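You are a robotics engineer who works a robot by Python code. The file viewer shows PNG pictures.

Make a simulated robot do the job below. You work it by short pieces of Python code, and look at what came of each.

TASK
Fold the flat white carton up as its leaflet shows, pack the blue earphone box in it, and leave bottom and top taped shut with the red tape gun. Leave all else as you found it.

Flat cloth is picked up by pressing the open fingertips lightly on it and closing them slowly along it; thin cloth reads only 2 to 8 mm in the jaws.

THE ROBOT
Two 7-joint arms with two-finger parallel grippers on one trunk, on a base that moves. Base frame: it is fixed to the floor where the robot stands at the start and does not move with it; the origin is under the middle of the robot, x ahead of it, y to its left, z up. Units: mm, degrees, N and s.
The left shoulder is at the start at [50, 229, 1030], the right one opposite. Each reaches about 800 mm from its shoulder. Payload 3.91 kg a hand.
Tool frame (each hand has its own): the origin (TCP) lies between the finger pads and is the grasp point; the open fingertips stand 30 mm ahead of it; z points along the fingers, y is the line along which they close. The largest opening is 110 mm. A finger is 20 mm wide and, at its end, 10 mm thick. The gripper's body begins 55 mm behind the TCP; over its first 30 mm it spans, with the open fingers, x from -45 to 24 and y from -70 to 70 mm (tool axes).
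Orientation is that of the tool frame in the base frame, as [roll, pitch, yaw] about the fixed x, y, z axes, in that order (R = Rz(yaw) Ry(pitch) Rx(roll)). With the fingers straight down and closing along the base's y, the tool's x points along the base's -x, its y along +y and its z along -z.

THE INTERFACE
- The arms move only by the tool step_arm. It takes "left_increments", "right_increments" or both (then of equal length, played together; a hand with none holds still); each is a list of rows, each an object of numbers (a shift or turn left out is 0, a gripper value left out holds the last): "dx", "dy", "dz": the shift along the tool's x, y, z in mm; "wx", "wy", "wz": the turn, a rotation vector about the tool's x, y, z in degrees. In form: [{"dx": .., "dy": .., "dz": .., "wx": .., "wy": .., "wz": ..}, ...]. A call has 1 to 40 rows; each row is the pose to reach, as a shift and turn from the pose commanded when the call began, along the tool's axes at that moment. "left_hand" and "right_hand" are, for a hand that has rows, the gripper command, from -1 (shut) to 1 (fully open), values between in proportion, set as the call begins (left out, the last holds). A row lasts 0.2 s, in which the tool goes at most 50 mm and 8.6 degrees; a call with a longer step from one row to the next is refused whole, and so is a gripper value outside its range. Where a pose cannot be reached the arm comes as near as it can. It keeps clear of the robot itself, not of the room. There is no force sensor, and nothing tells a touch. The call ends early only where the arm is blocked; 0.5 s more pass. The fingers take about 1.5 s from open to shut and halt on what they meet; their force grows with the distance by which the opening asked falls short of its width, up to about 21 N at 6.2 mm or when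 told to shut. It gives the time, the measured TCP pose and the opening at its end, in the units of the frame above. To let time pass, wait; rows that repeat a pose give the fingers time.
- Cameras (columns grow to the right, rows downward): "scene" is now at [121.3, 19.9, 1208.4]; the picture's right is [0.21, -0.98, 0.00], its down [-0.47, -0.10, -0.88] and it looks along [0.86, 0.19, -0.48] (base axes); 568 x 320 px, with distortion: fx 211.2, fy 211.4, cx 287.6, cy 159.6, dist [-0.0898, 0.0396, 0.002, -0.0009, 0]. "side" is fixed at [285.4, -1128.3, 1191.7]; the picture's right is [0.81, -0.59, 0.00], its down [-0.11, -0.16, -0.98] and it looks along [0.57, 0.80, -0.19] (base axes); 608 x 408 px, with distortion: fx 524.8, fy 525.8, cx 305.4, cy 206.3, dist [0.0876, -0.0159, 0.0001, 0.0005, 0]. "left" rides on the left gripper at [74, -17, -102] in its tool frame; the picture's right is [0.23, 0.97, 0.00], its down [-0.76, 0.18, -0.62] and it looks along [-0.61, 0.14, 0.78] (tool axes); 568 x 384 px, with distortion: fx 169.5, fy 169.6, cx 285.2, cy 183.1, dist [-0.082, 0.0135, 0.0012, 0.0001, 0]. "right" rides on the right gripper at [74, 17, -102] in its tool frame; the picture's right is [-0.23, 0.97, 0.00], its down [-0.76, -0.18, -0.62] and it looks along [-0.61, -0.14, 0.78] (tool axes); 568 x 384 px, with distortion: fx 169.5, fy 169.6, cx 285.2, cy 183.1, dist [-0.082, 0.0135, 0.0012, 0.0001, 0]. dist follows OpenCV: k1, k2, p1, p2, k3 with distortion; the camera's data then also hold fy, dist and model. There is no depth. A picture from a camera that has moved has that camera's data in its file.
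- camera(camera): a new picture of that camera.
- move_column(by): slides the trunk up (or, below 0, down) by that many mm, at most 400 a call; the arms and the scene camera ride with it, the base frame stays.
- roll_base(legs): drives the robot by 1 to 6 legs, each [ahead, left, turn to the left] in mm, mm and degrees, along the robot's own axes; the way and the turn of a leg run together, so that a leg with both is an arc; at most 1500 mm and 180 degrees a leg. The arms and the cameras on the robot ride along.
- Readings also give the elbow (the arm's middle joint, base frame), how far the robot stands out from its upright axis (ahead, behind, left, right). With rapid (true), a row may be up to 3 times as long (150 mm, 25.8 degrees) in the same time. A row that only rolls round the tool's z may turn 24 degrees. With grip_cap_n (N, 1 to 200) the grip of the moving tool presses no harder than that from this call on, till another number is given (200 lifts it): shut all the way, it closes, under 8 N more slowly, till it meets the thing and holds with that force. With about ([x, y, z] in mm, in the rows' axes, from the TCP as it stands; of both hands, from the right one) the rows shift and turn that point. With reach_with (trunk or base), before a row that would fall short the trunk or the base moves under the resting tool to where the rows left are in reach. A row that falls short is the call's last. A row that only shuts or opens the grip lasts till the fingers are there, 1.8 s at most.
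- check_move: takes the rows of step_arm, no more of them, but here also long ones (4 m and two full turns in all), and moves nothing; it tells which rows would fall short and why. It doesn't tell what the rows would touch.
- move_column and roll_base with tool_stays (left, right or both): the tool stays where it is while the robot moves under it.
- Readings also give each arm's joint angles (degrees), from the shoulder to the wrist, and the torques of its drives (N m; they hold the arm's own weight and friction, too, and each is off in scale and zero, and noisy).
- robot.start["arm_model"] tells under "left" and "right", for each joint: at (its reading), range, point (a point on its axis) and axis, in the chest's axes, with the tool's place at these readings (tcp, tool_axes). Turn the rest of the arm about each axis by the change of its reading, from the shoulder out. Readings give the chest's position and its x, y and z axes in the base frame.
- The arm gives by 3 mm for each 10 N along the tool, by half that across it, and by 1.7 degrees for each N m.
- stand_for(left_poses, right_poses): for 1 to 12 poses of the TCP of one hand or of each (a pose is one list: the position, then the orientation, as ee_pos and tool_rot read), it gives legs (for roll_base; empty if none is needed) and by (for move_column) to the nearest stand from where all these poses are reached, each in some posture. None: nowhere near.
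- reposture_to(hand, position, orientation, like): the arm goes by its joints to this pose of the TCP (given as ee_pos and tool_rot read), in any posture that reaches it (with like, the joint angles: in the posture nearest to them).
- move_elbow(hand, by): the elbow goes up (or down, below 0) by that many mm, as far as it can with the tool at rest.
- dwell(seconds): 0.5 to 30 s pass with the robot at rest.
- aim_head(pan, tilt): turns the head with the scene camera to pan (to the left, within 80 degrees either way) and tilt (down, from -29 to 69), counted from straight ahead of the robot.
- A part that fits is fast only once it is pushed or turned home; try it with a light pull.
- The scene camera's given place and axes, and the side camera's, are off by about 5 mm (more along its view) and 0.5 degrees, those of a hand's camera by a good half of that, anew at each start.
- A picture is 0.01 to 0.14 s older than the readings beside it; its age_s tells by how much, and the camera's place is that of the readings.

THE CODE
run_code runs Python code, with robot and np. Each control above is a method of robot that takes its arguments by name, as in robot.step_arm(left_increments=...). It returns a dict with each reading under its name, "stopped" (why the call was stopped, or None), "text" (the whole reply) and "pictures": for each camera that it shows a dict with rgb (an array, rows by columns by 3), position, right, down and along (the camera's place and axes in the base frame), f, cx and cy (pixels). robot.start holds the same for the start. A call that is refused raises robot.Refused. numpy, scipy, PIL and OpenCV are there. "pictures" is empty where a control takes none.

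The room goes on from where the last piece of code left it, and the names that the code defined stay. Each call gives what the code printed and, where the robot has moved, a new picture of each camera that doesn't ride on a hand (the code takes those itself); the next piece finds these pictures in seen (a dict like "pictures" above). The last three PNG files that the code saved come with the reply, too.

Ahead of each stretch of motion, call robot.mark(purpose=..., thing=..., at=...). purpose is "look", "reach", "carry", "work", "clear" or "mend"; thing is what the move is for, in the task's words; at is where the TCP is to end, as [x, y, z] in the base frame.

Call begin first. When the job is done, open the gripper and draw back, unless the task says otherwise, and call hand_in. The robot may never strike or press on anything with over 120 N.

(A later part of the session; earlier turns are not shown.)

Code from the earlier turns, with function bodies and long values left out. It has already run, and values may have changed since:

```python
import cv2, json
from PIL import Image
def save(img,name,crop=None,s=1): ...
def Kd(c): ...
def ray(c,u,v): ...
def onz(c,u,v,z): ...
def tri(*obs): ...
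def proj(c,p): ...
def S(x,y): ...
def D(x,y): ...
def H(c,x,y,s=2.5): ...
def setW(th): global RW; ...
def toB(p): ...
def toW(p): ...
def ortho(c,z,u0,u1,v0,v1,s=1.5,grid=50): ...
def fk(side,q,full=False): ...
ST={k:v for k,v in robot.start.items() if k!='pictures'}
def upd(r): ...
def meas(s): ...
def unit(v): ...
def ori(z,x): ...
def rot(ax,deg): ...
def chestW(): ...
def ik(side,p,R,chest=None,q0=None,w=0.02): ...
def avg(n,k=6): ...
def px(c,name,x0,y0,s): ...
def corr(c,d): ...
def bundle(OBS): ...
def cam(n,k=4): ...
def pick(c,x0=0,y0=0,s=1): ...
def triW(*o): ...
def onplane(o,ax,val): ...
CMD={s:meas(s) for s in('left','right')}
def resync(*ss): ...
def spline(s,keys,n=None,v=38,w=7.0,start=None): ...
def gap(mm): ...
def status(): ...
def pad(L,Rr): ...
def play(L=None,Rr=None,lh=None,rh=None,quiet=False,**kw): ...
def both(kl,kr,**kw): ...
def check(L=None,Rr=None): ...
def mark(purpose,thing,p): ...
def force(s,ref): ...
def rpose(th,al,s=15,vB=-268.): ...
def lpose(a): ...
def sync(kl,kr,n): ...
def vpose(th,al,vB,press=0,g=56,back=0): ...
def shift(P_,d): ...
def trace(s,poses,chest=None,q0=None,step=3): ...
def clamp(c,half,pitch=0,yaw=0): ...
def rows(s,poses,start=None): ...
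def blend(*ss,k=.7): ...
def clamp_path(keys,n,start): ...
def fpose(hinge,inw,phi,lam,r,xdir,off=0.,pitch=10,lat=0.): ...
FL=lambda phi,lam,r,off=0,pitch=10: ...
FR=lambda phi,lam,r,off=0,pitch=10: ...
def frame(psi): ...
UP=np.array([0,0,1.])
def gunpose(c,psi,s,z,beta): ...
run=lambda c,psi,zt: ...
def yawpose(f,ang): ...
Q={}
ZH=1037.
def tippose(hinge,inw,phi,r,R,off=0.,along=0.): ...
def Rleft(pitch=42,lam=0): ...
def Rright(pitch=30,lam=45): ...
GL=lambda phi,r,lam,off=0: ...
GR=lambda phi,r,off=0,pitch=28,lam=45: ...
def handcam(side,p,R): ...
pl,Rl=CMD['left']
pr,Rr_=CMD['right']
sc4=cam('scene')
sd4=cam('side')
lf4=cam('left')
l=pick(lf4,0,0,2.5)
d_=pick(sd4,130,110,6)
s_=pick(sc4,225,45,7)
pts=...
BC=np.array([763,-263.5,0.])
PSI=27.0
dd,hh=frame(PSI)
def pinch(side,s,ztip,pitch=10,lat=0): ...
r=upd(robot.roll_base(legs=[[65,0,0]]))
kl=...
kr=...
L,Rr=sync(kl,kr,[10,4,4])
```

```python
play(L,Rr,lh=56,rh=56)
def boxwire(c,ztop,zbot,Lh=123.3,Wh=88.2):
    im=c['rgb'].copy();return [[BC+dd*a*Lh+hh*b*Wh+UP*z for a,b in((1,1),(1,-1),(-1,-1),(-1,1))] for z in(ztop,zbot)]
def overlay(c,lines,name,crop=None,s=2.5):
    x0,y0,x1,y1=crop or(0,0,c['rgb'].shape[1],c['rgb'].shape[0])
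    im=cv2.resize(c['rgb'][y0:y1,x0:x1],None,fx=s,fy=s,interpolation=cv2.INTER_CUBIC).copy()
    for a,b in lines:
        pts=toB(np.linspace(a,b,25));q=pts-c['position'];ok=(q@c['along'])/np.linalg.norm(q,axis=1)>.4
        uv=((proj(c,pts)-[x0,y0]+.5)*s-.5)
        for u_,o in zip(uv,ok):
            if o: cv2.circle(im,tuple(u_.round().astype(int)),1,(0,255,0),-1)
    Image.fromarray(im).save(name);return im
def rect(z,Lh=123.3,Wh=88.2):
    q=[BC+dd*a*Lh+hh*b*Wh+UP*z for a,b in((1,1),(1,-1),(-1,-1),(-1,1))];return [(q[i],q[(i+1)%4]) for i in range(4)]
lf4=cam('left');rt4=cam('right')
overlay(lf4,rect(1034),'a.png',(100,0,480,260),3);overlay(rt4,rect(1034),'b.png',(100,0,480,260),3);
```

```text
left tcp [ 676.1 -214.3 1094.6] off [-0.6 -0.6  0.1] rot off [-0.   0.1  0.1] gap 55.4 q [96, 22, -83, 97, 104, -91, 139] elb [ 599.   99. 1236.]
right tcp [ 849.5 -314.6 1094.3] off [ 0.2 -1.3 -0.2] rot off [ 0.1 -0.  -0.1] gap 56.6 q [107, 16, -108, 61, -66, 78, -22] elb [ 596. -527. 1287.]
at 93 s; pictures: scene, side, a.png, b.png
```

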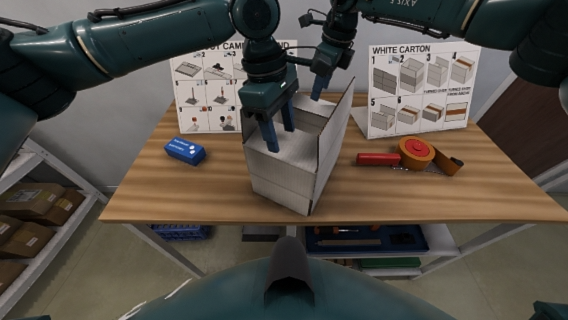

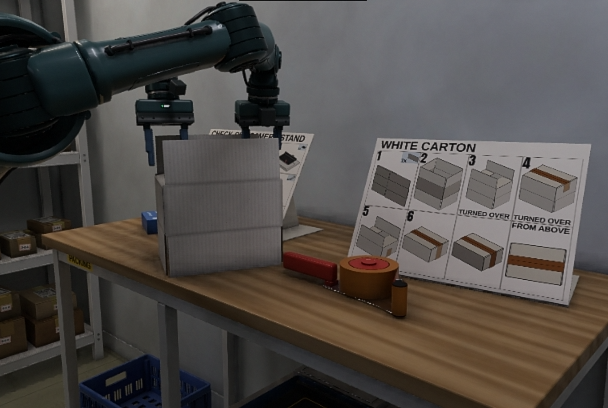

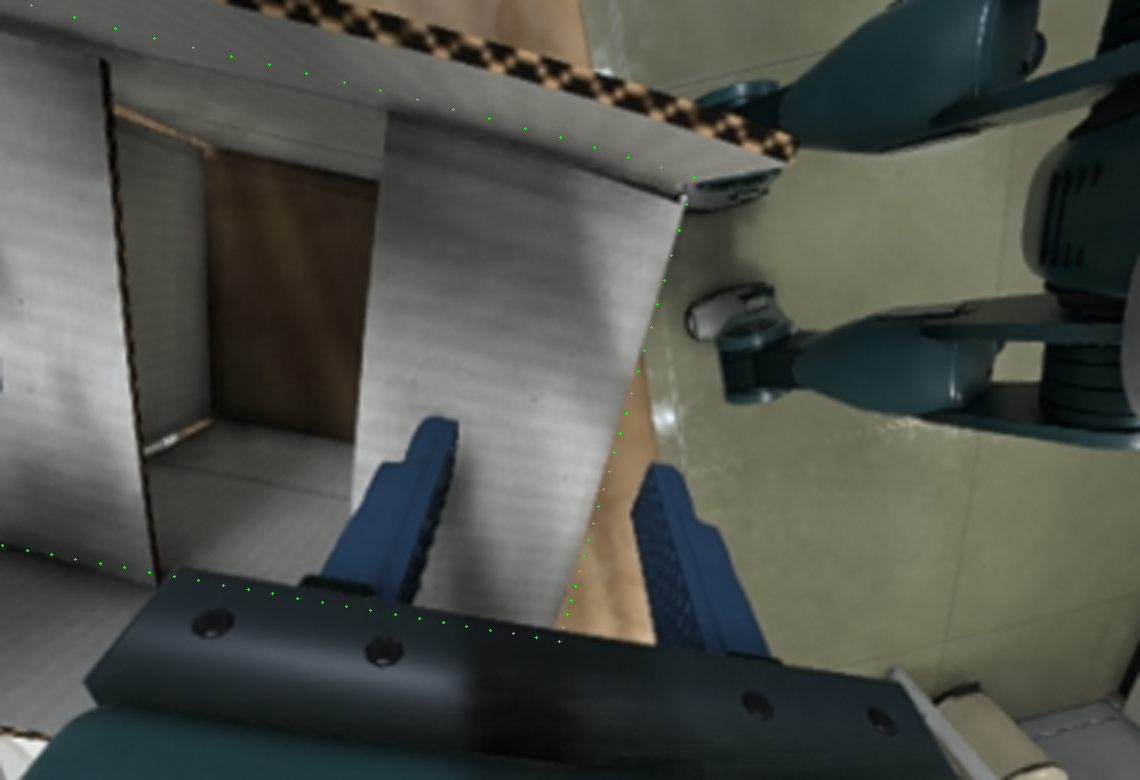

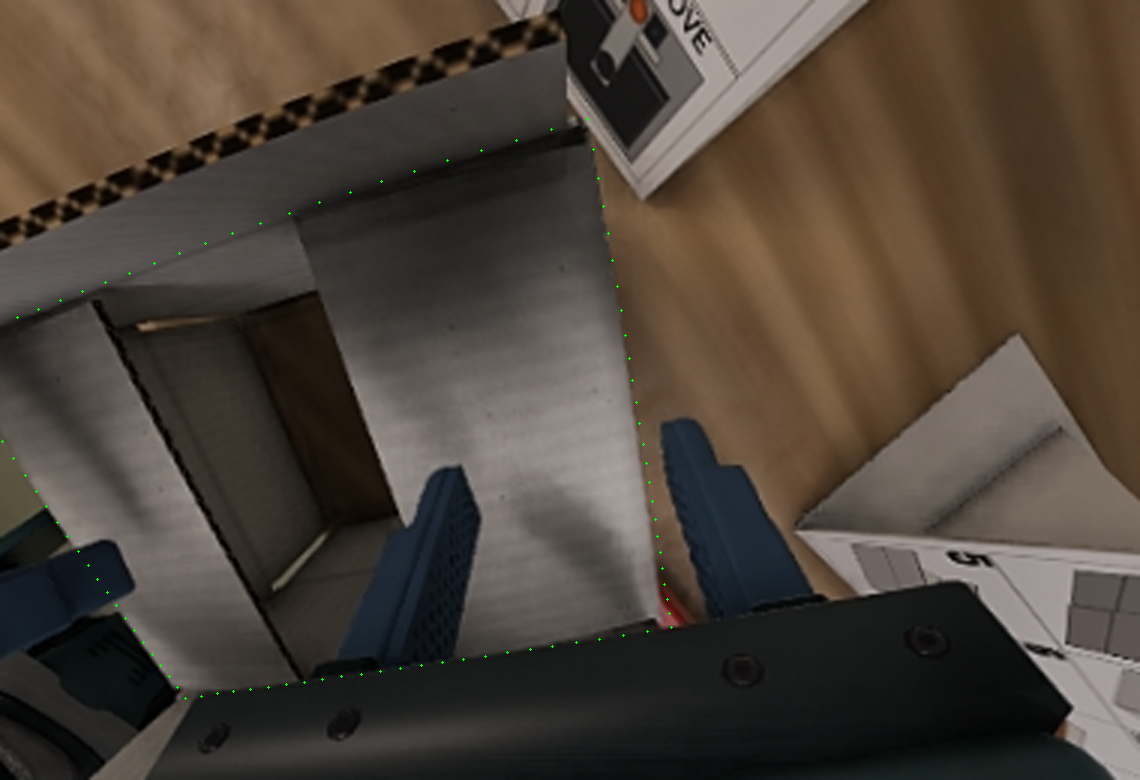

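```python
mark('work','short bottom flaps of the carton',pinch('right',120.3,986)[0])
play(*sync([pinch('left',100.5,1035),pinch('left',100.5,986)],[pinch('right',100.5,1035),pinch('right',100.5,986)],[3,5]))
off=max(np.linalg.norm(meas(s)[0]-CMD[s][0]) for s in('left','right'))
if off<5:
    L,Rr=sync([pinch('left',119.5,986)],[pinch('right',119.5,986)],[4])
    play(L+[L[-1]]*4,Rr+[Rr[-1]]*4,lh=0,rh=0,grip_cap_n=12)
lf4=cam('left');rt4=cam('right')
save(lf4['rgb'],'a.png',(100,0,480,260),3);save(rt4['rgb'],'b.png',(100,0,480,260),3)
```

```text
left tcp [ 676.2 -214.2 1017. ] off [ 0.4 -1.   1.5] rot off [-0.1 -0.   0. ] gap 55.9 q [88, 23, -88, 98, 95, -84, 139] elb [ 598.  100. 1196.]
right tcp [ 850.  -313.9 1016.8] off [-0.2 -0.1  1.3] rot off [ 0.   0.1 -0.1] gap 56.9 q [100, 17, -110, 62, -70, 71, -22] elb [ 602. -528. 1250.]
left tcp [ 659.7 -204.5 1015.8] off [0.8 0.1 0.3] rot off [ 0.  -0.4  0.3] gap 9.4 q [88, 25, -89, 104, 94, -83, 142] elb [ 594.  116. 1199.]
right tcp [ 865.4 -321.4 1013.4] off [-1.7  1.  -2.1] rot off [0.2 0.4 0.2] gap 9.9 q [98, 15, -109, 56, -69, 72, -26] elb [ 606. -522. 1245.]
at 98 s; pictures: scene, side, a.png, b.png
```

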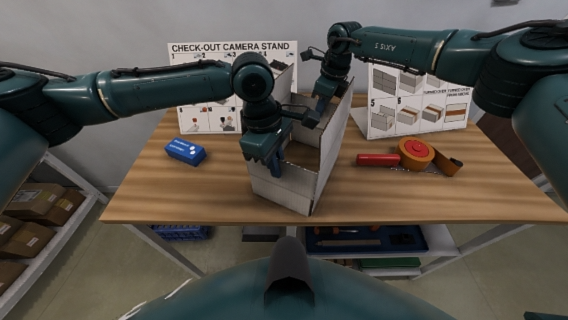

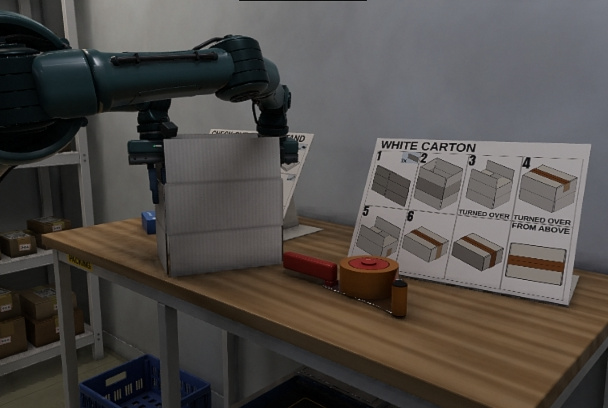

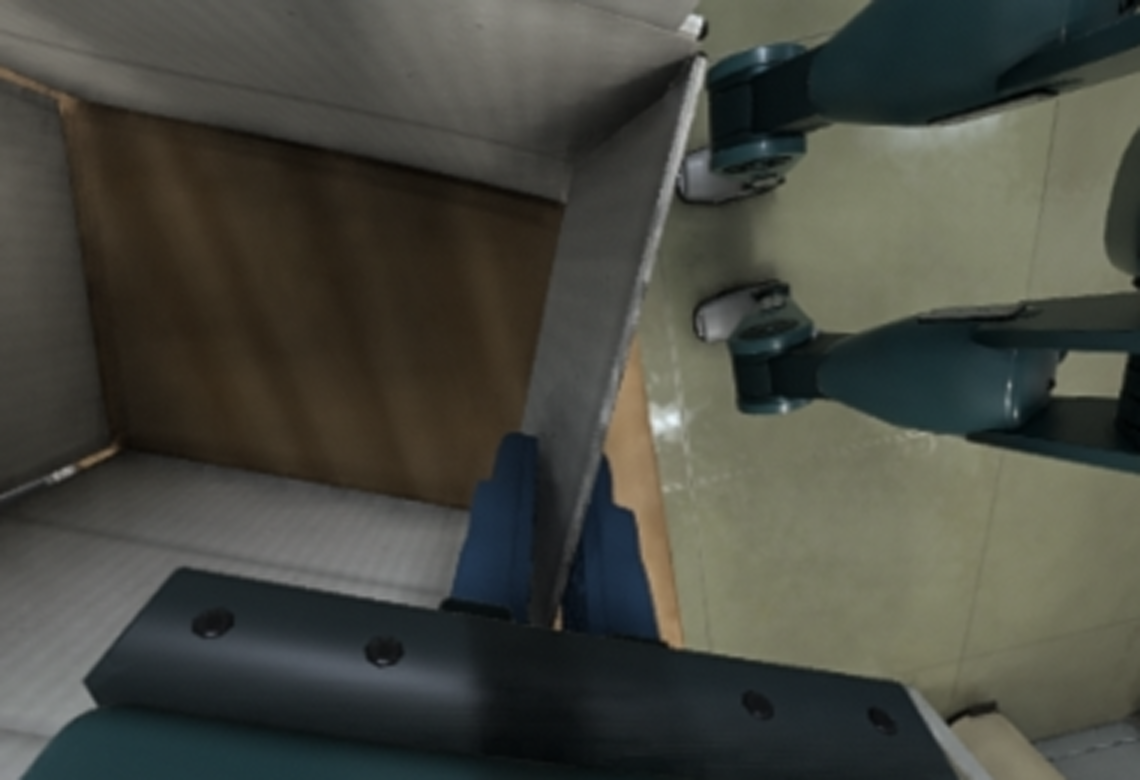

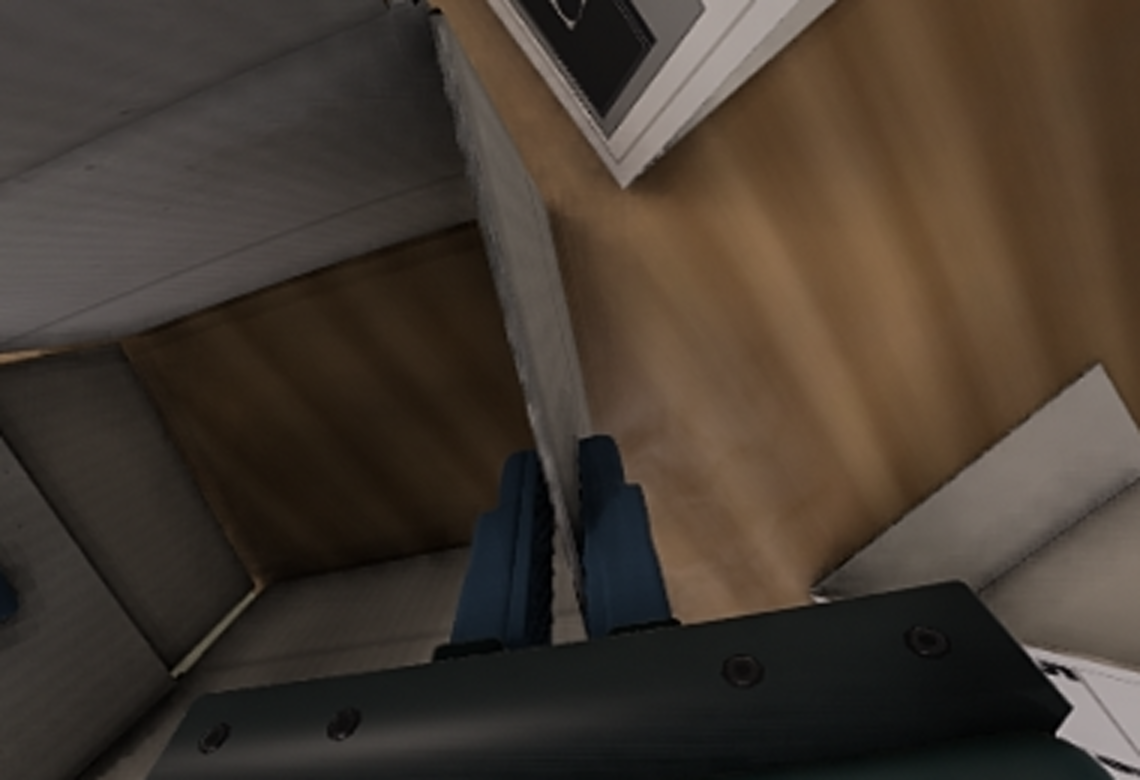

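```python
mark('clear','short bottom flaps of the carton',pinch('right',100.5,1075)[0])
L,Rr=sync([pinch('left',101,988),pinch('left',100.5,1030),pinch('left',100.5,1075)],[pinch('right',101,988),pinch('right',100.5,1030),pinch('right',100.5,1075)],[5,3,3])
play(L,Rr,lh=56,rh=56,grip_cap_n=200)
lf4=cam('left');rt4=cam('right');sc4=cam('scene');sd4=cam('side')
overlay(lf4,rect(1034),'a.png',(0,0,480,260),3);overlay(rt4,rect(1034),'b.png',(0,0,480,260),3);
```

```text
left tcp [ 677.4 -211.  1104.7] off [1.6 2.2 0.2] rot off [-0.2 -0.4 -0.1] gap 55.6 q [97, 22, -83, 97, 104, -91, 139] elb [ 599.  100. 1242.]
right tcp [ 848.3 -315.1 1104.4] off [-1.9 -1.3 -0.1] rot off [-0.1  0.  -0.2] gap 55.6 q [108, 16, -107, 60, -65, 80, -22] elb [ 597. -525. 1294.]
at 101 s; pictures: scene, side, a.png, b.png
```

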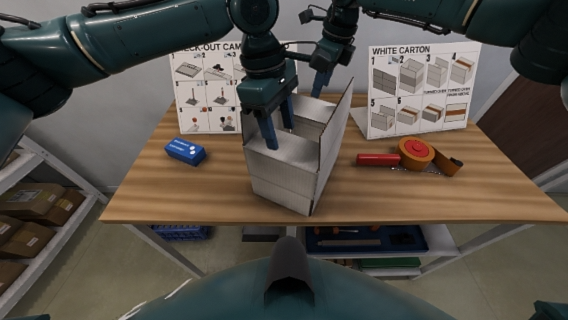

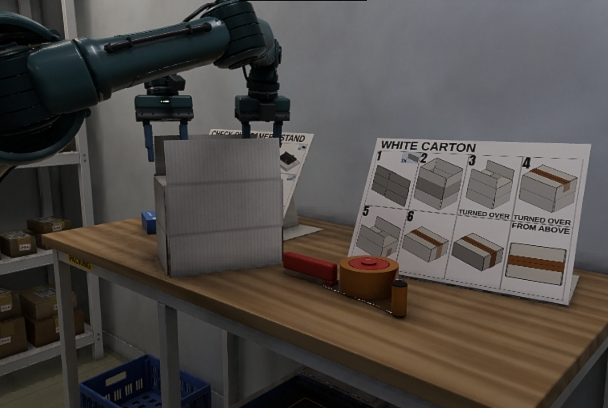

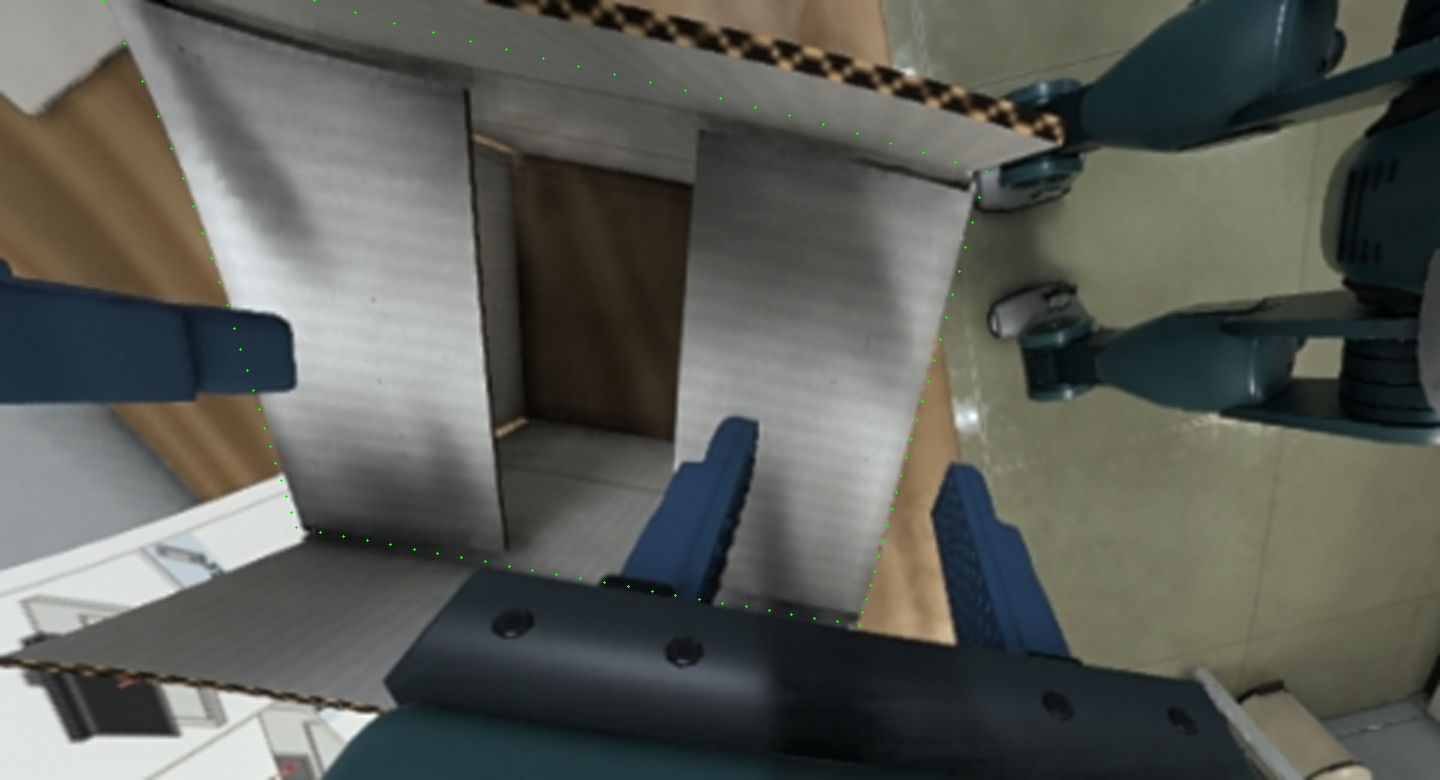

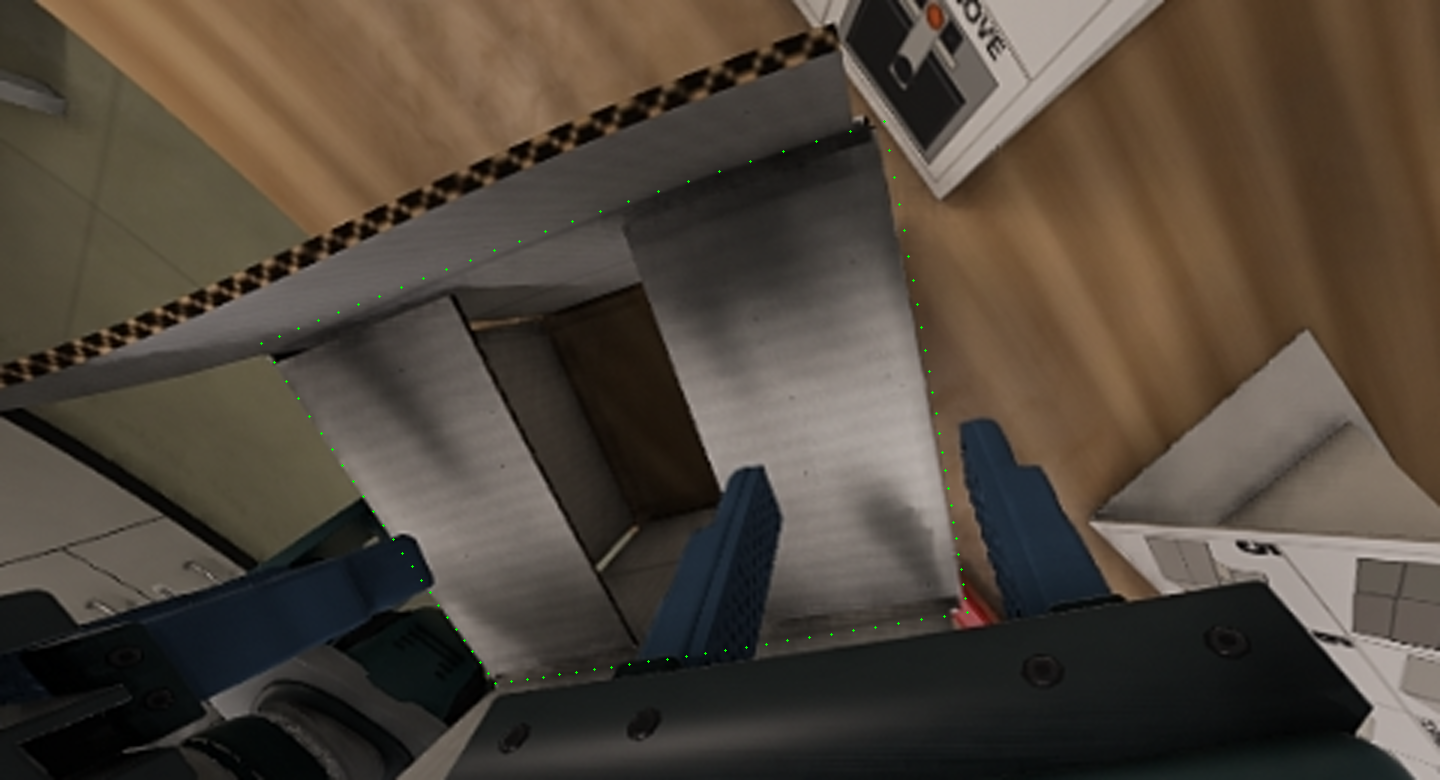

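```python
l=pick(lf4,0,0,3);r_=pick(rt4,0,0,3)
pts={'far tip L':(l(506,549),r_(625,229)),'near tip L':(r_(453,295),),'FL':(l(304,531),r_(874,138)),'FR':(l(145,3),r_(958,597)),'NR':(l(970,191),r_(493,681)),'NL':(l(858,618),r_(274,358))}
for k,o in pts.items():
    if len(o)>1: Q[k],e=triW(*o);x=Q[k]-BC;print(k,Q[k],e,round(x@dd,1),round(x@hh,1))
def onh(o,val,ax=None):
    ax=hh if ax is None else ax
    p,r=ray(*o);p=toW(p);r=toW(r);q=p+r*(val-(p-BC)@ax)/(r@ax);x=q-BC;return round(x@dd,1),round(x@hh,1),round(q[2],1)
print('near tip L',onh(r_(453,295),35.5,dd),'far tip R',onh(l(466,90),-35.5,dd),'far tip L',onh(l(506,549),-35.5,dd))
```

```text
far tip L [ 831.3 -205.4 1028.9] [0.6, 0.6] -34.5 82.8
FL [ 907.9 -240.6 1035.7] [1.8, 1.8] -118.7 86.2
FR [ 833.7 -387.8 1031.3] [2.6, 2.6] -119.4 -78.7
NR [ 620.  -282.8 1038.2] [1.3, 1.3] 118.7 -82.1
NL [ 692.3 -134.7 1035. ] [0.9, 0.9] 121.5 82.7
near tip L (np.float64(35.5), np.float64(80.7), np.float64(1030.7)) far tip R (np.float64(-35.5), np.float64(-77.0), np.float64(1029.7)) far tip L (np.float64(-35.5), np.float64(84.8), np.float64(1027.0))
at 101 s; pictures: none, as the robot has not moved
```

```python
blend();BC=BC+2.3*hh+.4*dd
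kl=[(pinch('left',99.5,1146)[0],pinch('left',99.5,1146)[1]),(pinch('left',60,1150)[0]+70*hh+[55,0,0],rot([0,0,1],45)@Rleft(22,8))]
kr=[(pinch('right',99.5,1146)[0],pinch('right',99.5,1146)[1]),(pinch('right',60,1150)[0]-70*hh+[35,0,0],rot([0,0,1],45)@Rright(10,20))]
mark('reach','long bottom flaps of the carton',GR(0,62,14)[0])
L,Rr=sync(kl,kr,[3,7]);t=check(L,Rr)
if 'every row' in t:
    play(L,Rr,lh=0,rh=0,quiet=True)
    r=upd(robot.roll_base(legs=[[-65,0,0]]));print(r['stopped'],chestW()[0]);resync()
    kl=[GL(0,112,12,26),GL(0,62,15,14)];kr=[GR(0,112,26,20,36),GR(0,62,14)]
    L,Rr=sync(kl,kr,[6,4]);t=check(L,Rr)
    if 'every row' in t: play(L,Rr)
sc4=cam('scene');overlay(sc4,rect(1034),'a.png',(200,30,400,205),5);
```

```text
every row is in reach
None [ 188.18316137 -229.3473736  1204.2       ]
every row is in reach
left tcp [ 797.7 -146.5 1119.6] off [-1.8  0.4 -0.9] rot off [ 0.1 -0.3 -0.3] gap 0.3 q [89, 35, -79, 87, 81, -57, 32] elb [ 501.  166. 1200.]
right tcp [ 717.7 -381.5 1116.9] off [ 0.1  1.2 -0.8] rot off [ 0.  0. -0.] gap 0.1 q [99, 44, -99, 74, -33, 74, 37] elb [ 469. -656. 1240.]
at 107 s; pictures: scene, side, a.png
```

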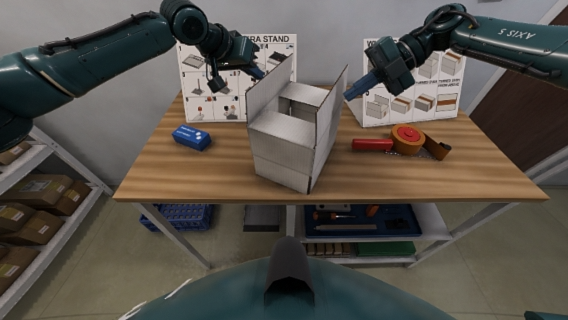

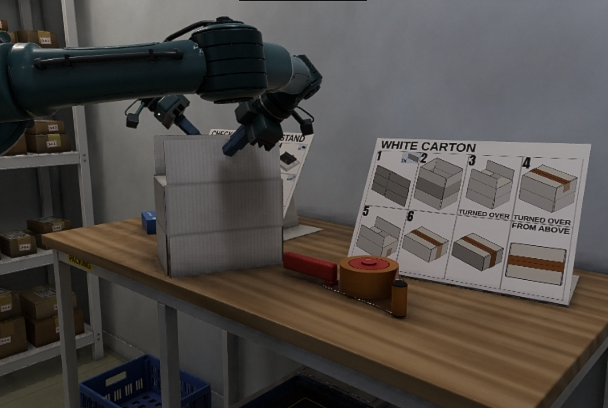

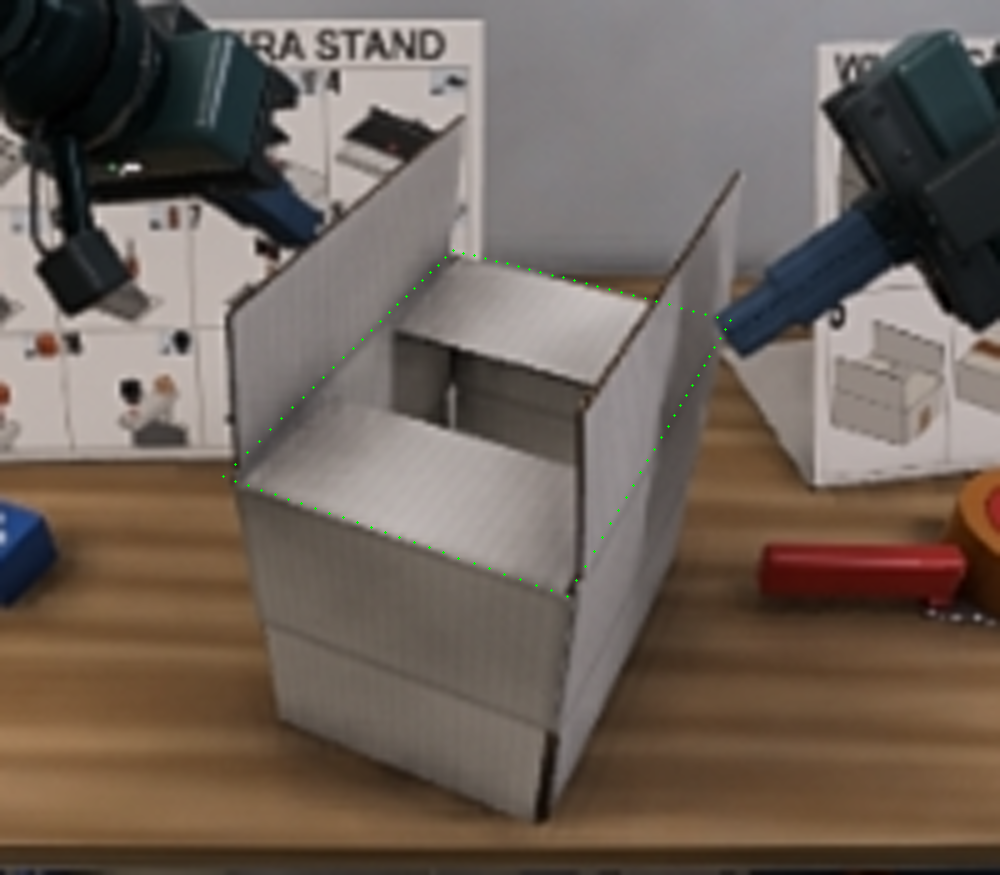

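```python
blend();BC=BC-1.2*hh
ks=[(3,62,15,62),(28,62,12,62),(50,62,8,62),(70,65,3,58),(86,69,0,54)]
L2=[GL(k[0],k[1],k[2]) for k in ks];R2=[GR(k[0],k[3]) for k in ks]
L,Rr=sync(L2,R2,[2,4,3,3,4])
def offs(): return max(np.linalg.norm(meas(s)[0]-CMD[s][0]) for s in('left','right'))
mark('work','long bottom flaps of the carton',Rr[-1][0])
for a,b in((0,6),(6,9),(9,16)):
    play(L[a:b],Rr[a:b])
    if offs()>5.5: print('load');break
sc4=cam('scene');save(sc4['rgb'],'b.png',(190,30,410,205),5);lf4=cam('left');save(lf4['rgb'],'c.png',None,2.5)
```

```text
left tcp [ 781.5 -183.5 1118.4] off [ 3.4  5.4 -1.1] rot off [0.3 0.  0.6] gap 0.3 q [90, 31, -82, 91, 74, -58, 42] elb [ 514.  147. 1210.]
right tcp [ 737.7 -345.5 1113.8] off [-0.4 -3.2 -0.6] rot off [-0.2  0.1 -0. ] gap 0.1 q [97, 37, -98, 68, -34, 73, 38] elb [ 496. -628. 1240.]
load
at 109 s; pictures: scene, side, b.png, c.png
```

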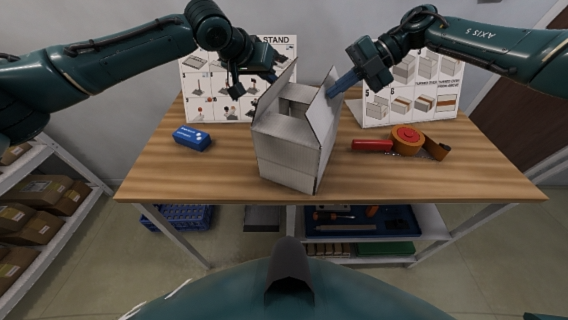

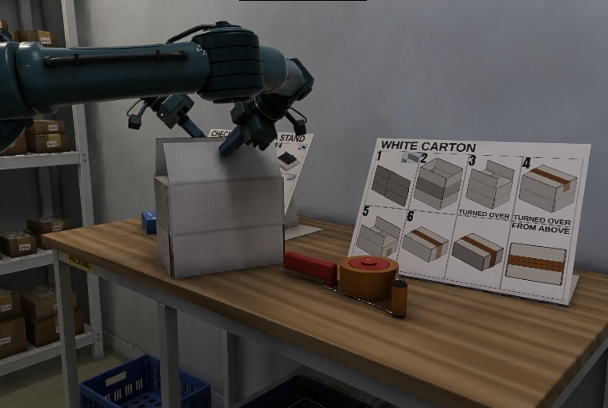

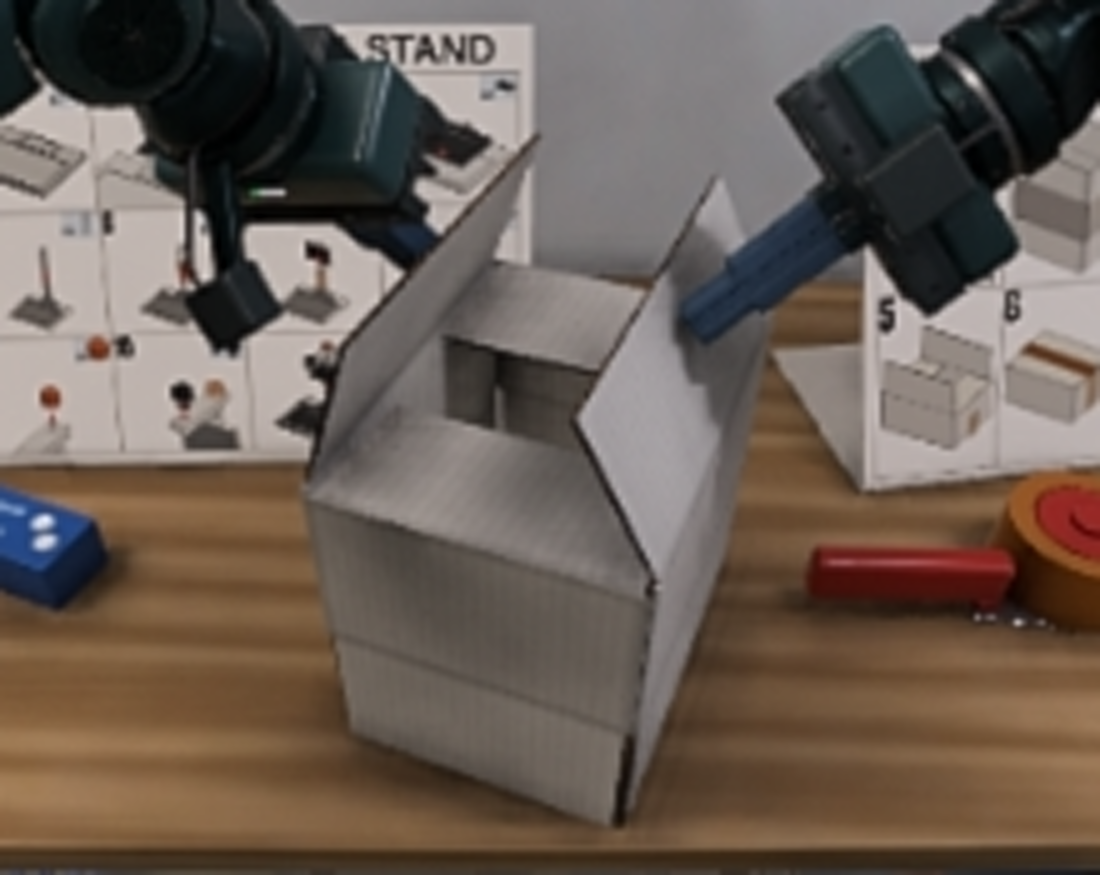

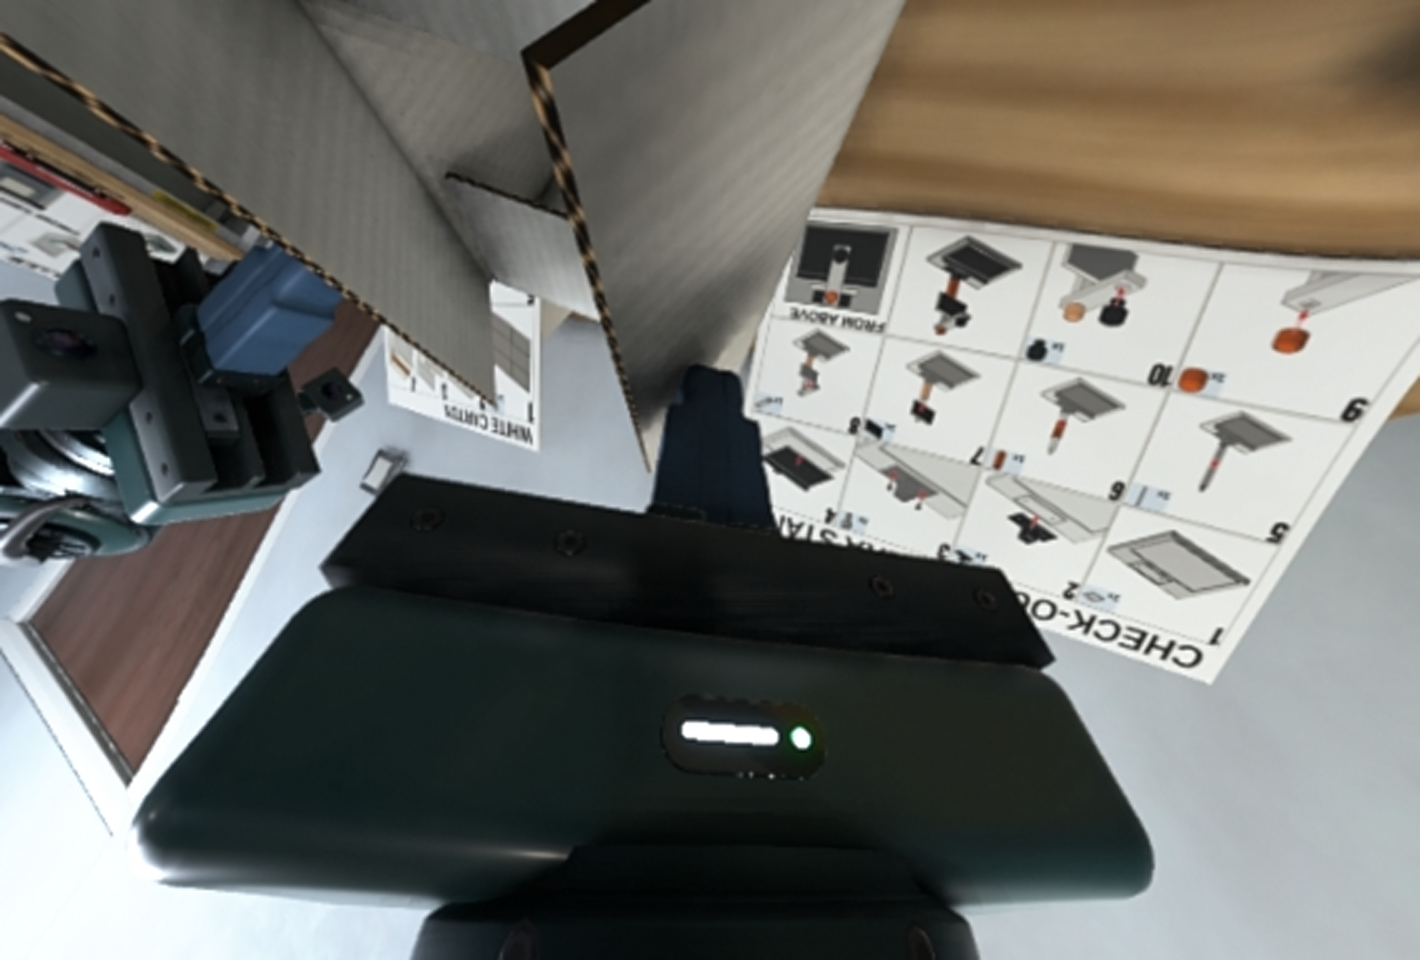

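```python
tl1,tr1=ST['left_joint torques'],ST['right_joint torques'];print(tl1,tr1)
play(L[6:7]*2,Rr[6:7]*2);print(force('left',tl1),force('right',tr1))
sc4=cam('scene');sd4=cam('side');lf4=cam('left')
save(sc4['rgb'],'a.png',(225,45,365,205),7);save(sd4['rgb'],'b.png',(130,110,310,290),6)
```

```text
[13.81, -5.29, 7.22, 4.16, 0.98, 1.5, 0.13] [14.7, -2.89, 8.39, -0.05, 1.36, -0.91, 0.23]
left tcp [ 777.8 -191.9 1116. ] off [ 3.4  4.  -1.1] rot off [0.2 0.1 0.6] gap 0.3 q [91, 30, -82, 92, 72, -59, 43] elb [ 517.  139. 1216.]
right tcp [ 742.1 -338.7 1111.5] off [ 0.4 -3.3  0.1] rot off [-0.5  0.2 -0.1] gap 0.1 q [97, 35, -98, 67, -34, 73, 38] elb [ 499. -619. 1236.]
[-1.8 -0.3  0.5] [-0.8 -0.3  1.1]
at 110 s; pictures: scene, side, a.png, b.png
```

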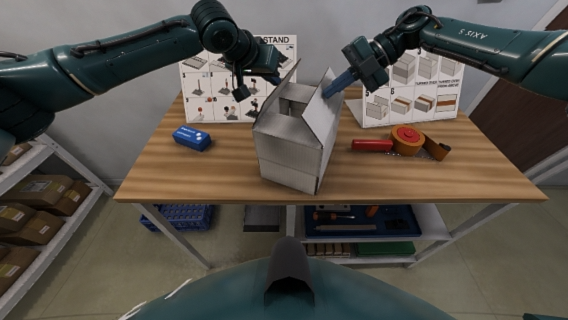

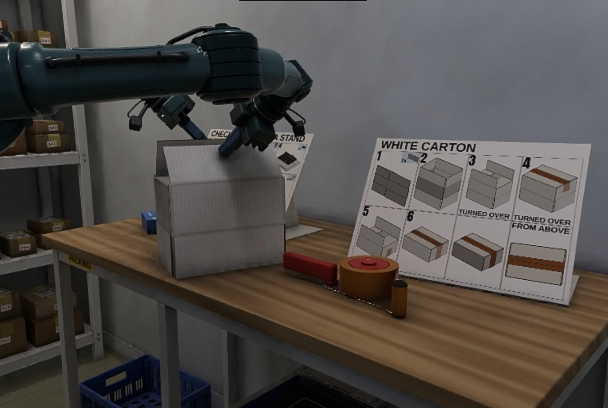

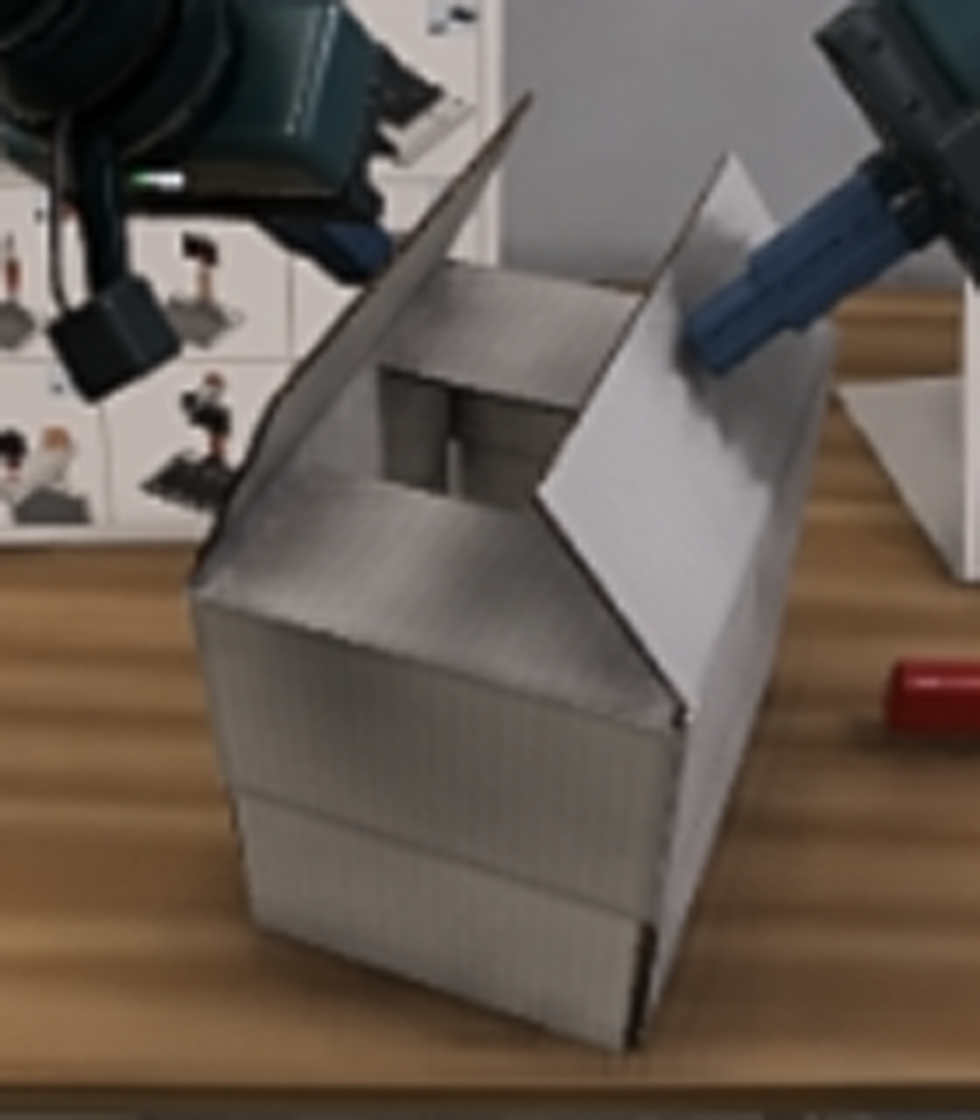

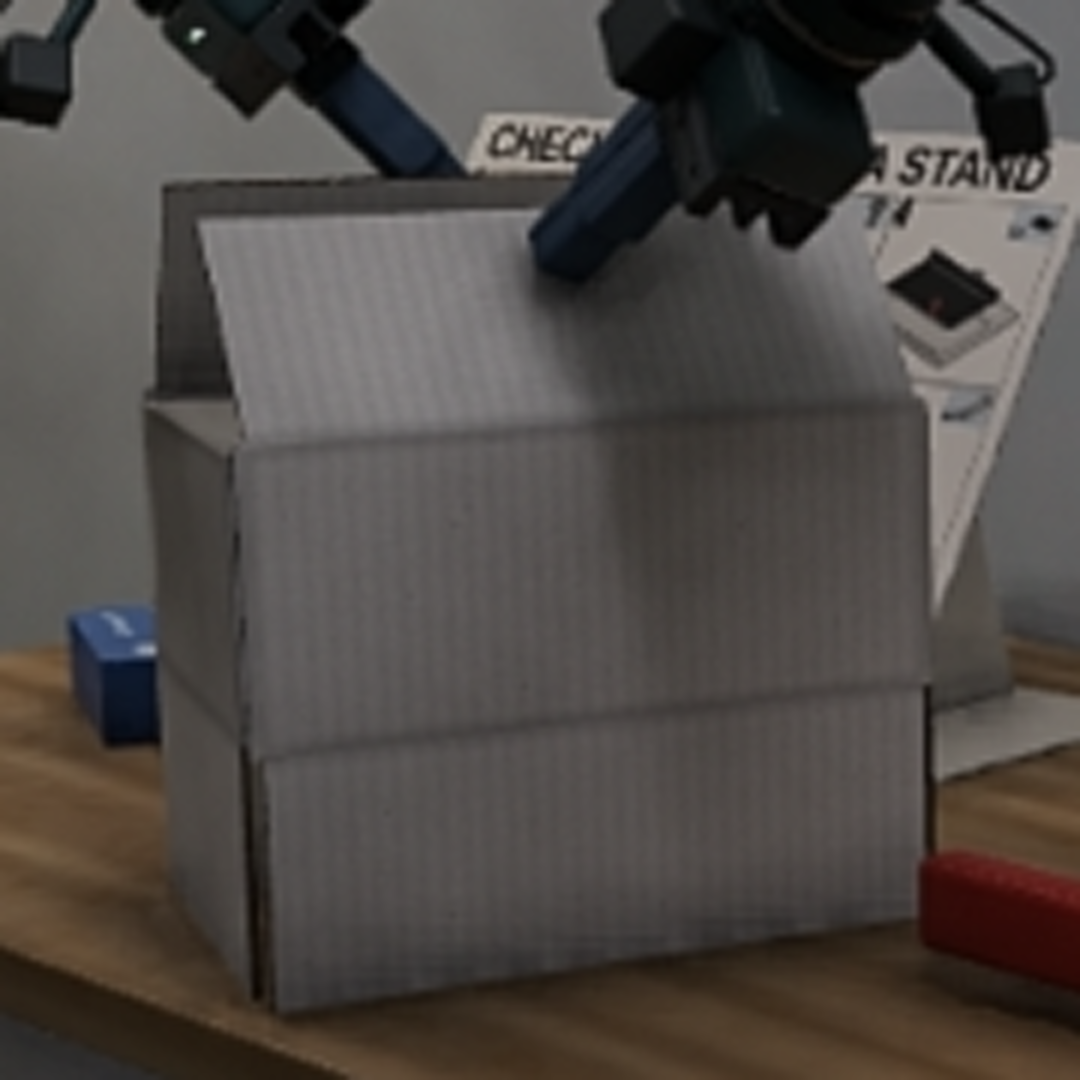

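```python
d_=pick(sd4,130,110,6);s_=pick(sc4,225,45,7)
pts={'L top near':(s_(279,392),d_(163,185)),'R top near':(s_(539,493),d_(198,219)),
'NL corner':(s_(191,596),d_(145,402)),'NR corner':(s_(679,728),d_(235,455)),'FR corner':(s_(836,335),d_(924,402))}
for k,o in pts.items(): Q[k],e=triW(*o);print(k,Q[k],e)
Q['L top far']=onplane(s_(531,92),2,Q['L top near'][2]);Q['R top far']=onplane(s_(727,150),2,Q['R top near'][2])
for a,b in(('L top near','L top far'),('R top near','R top far'),('NR corner','FR corner'),('NR corner','NL corner'),('R top near','L top near')):
    x=Q[b]-Q[a];print(a,b,np.linalg.norm(x).round(1),np.degrees(np.arctan2(x[1],x[0])).round(1))
print((Q['NL corner']+Q['FR corner'])/2)
def contact(s,n):
    p,R=meas(s);cs=[p+R@np.array([sx*8,sy*6,26.]) for sx in(-1,1) for sy in(-1,1)]
    c=min(cs,key=lambda c:c@n)-4*n;x=c-BC;return c.round(1),round(x@dd,1),round(x@hh,1)
ph=np.radians(31)
print(contact('left',hh*np.cos(ph)+UP*np.sin(ph)),contact('right',-hh*np.cos(ph)+UP*np.sin(ph)))
for ph_,gl,gr in((0,GL(0,62,15),GR(0,62)),(35,GL(35,62,11),GR(35,62)),(60,GL(60,62,6),GR(60,62)),(86,GL(86,69,0),GR(86,54))):
    ph=np.radians(ph_)
    for (p,R),n in((gl,hh*np.cos(ph)+UP*np.sin(ph)),(gr,-hh*np.cos(ph)+UP*np.sin(ph))):
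        cs=[p+R@np.array([sx*8,sy*6,26.]) for sx in(-1,1) for sy in(-1,1)];c=min(cs,key=lambda c:c@n)-4*n-BC;print(ph_,round(c@dd,1),round(c@hh,1),round(c[2],1))
```

```text
L top near [ 673.8 -182.7 1115.4] [0.8, 0.8]
R top near [ 636.8 -257.4 1108.3] [0.8, 0.8]
NL corner [ 682.5 -146.3 1032.9] [1.2, 1.2]
NR corner [ 615.5 -302.4 1036.9] [0.8, 0.8]
FR corner [ 839.4 -392.5 1038.3] [0.9, 0.9]
L top near L top far 230.4 -21.3
R top near R top far 231.5 -20.8
NR corner FR corner 241.4 -21.9
NR corner NL corner 169.9 66.8
R top near L top near 83.7 63.7
[ 760.95 -269.4  1035.6 ]
(array([ 781.8, -209.3, 1090.7]), np.float64(7.4), np.float64(55.7)) (array([ 749.6, -312.8, 1094.6]), np.float64(-10.8), np.float64(-51.1))
0 8.6 88.0 1098.3
0 -8.9 -88.0 1103.1
35 8.6 50.5 1091.4
35 -8.9 -48.6 1094.0
60 8.6 29.1 1072.4
60 -8.9 -38.0 1067.3
86 8.6 11.0 1044.7
86 -8.9 -36.2 1043.0
at 110 s; pictures: none, as the robot has not moved
```

```python
GL=lambda phi,r,lam,off=0,al=0:tippose(BC+85.5*hh+UP*ZH,-hh,phi,r,Rleft(42,lam),off,al)
GR=lambda phi,r,off=0,pitch=28,lam=45,al=0:tippose(BC-85.5*hh+UP*ZH,hh,phi,r,Rright(pitch,lam),off,al)
kl=[GL(50,60,8,al=-4),GL(68,60,4,al=-6.5),GL(86,61,0,al=-6.5)]
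kr=[GR(50,62,al=3),GR(68,62,al=4.5),GR(86,61,al=4.5)]
mark('work','long bottom flaps of the carton',kr[-1][0])
play(*sync(kl,kr,[3,3,4]))
sc4=cam('scene');sd4=cam('side');lf4=cam('left')
overlay(sc4,rect(1036),'a.png',(225,45,365,205),7);save(sd4['rgb'],'b.png',(130,110,310,290),6);overlay(lf4,rect(1038),'c.png');
```

```text
left tcp [ 765.2 -233.  1075.8] off [2.6 0.7 3. ] rot off [-0.3 -0.1  0.6] gap 0.3 q [90, 23, -88, 93, 58, -62, 52] elb [ 533.  102. 1210.]
right tcp [ 750.  -307.8 1072.5] off [-1.7 -1.8  1.9] rot off [-0.2 -0.1 -0.2] gap 0.1 q [93, 31, -98, 64, -34, 69, 36] elb [ 515. -599. 1217.]
at 112 s; pictures: scene, side, a.png, b.png, c.png
```

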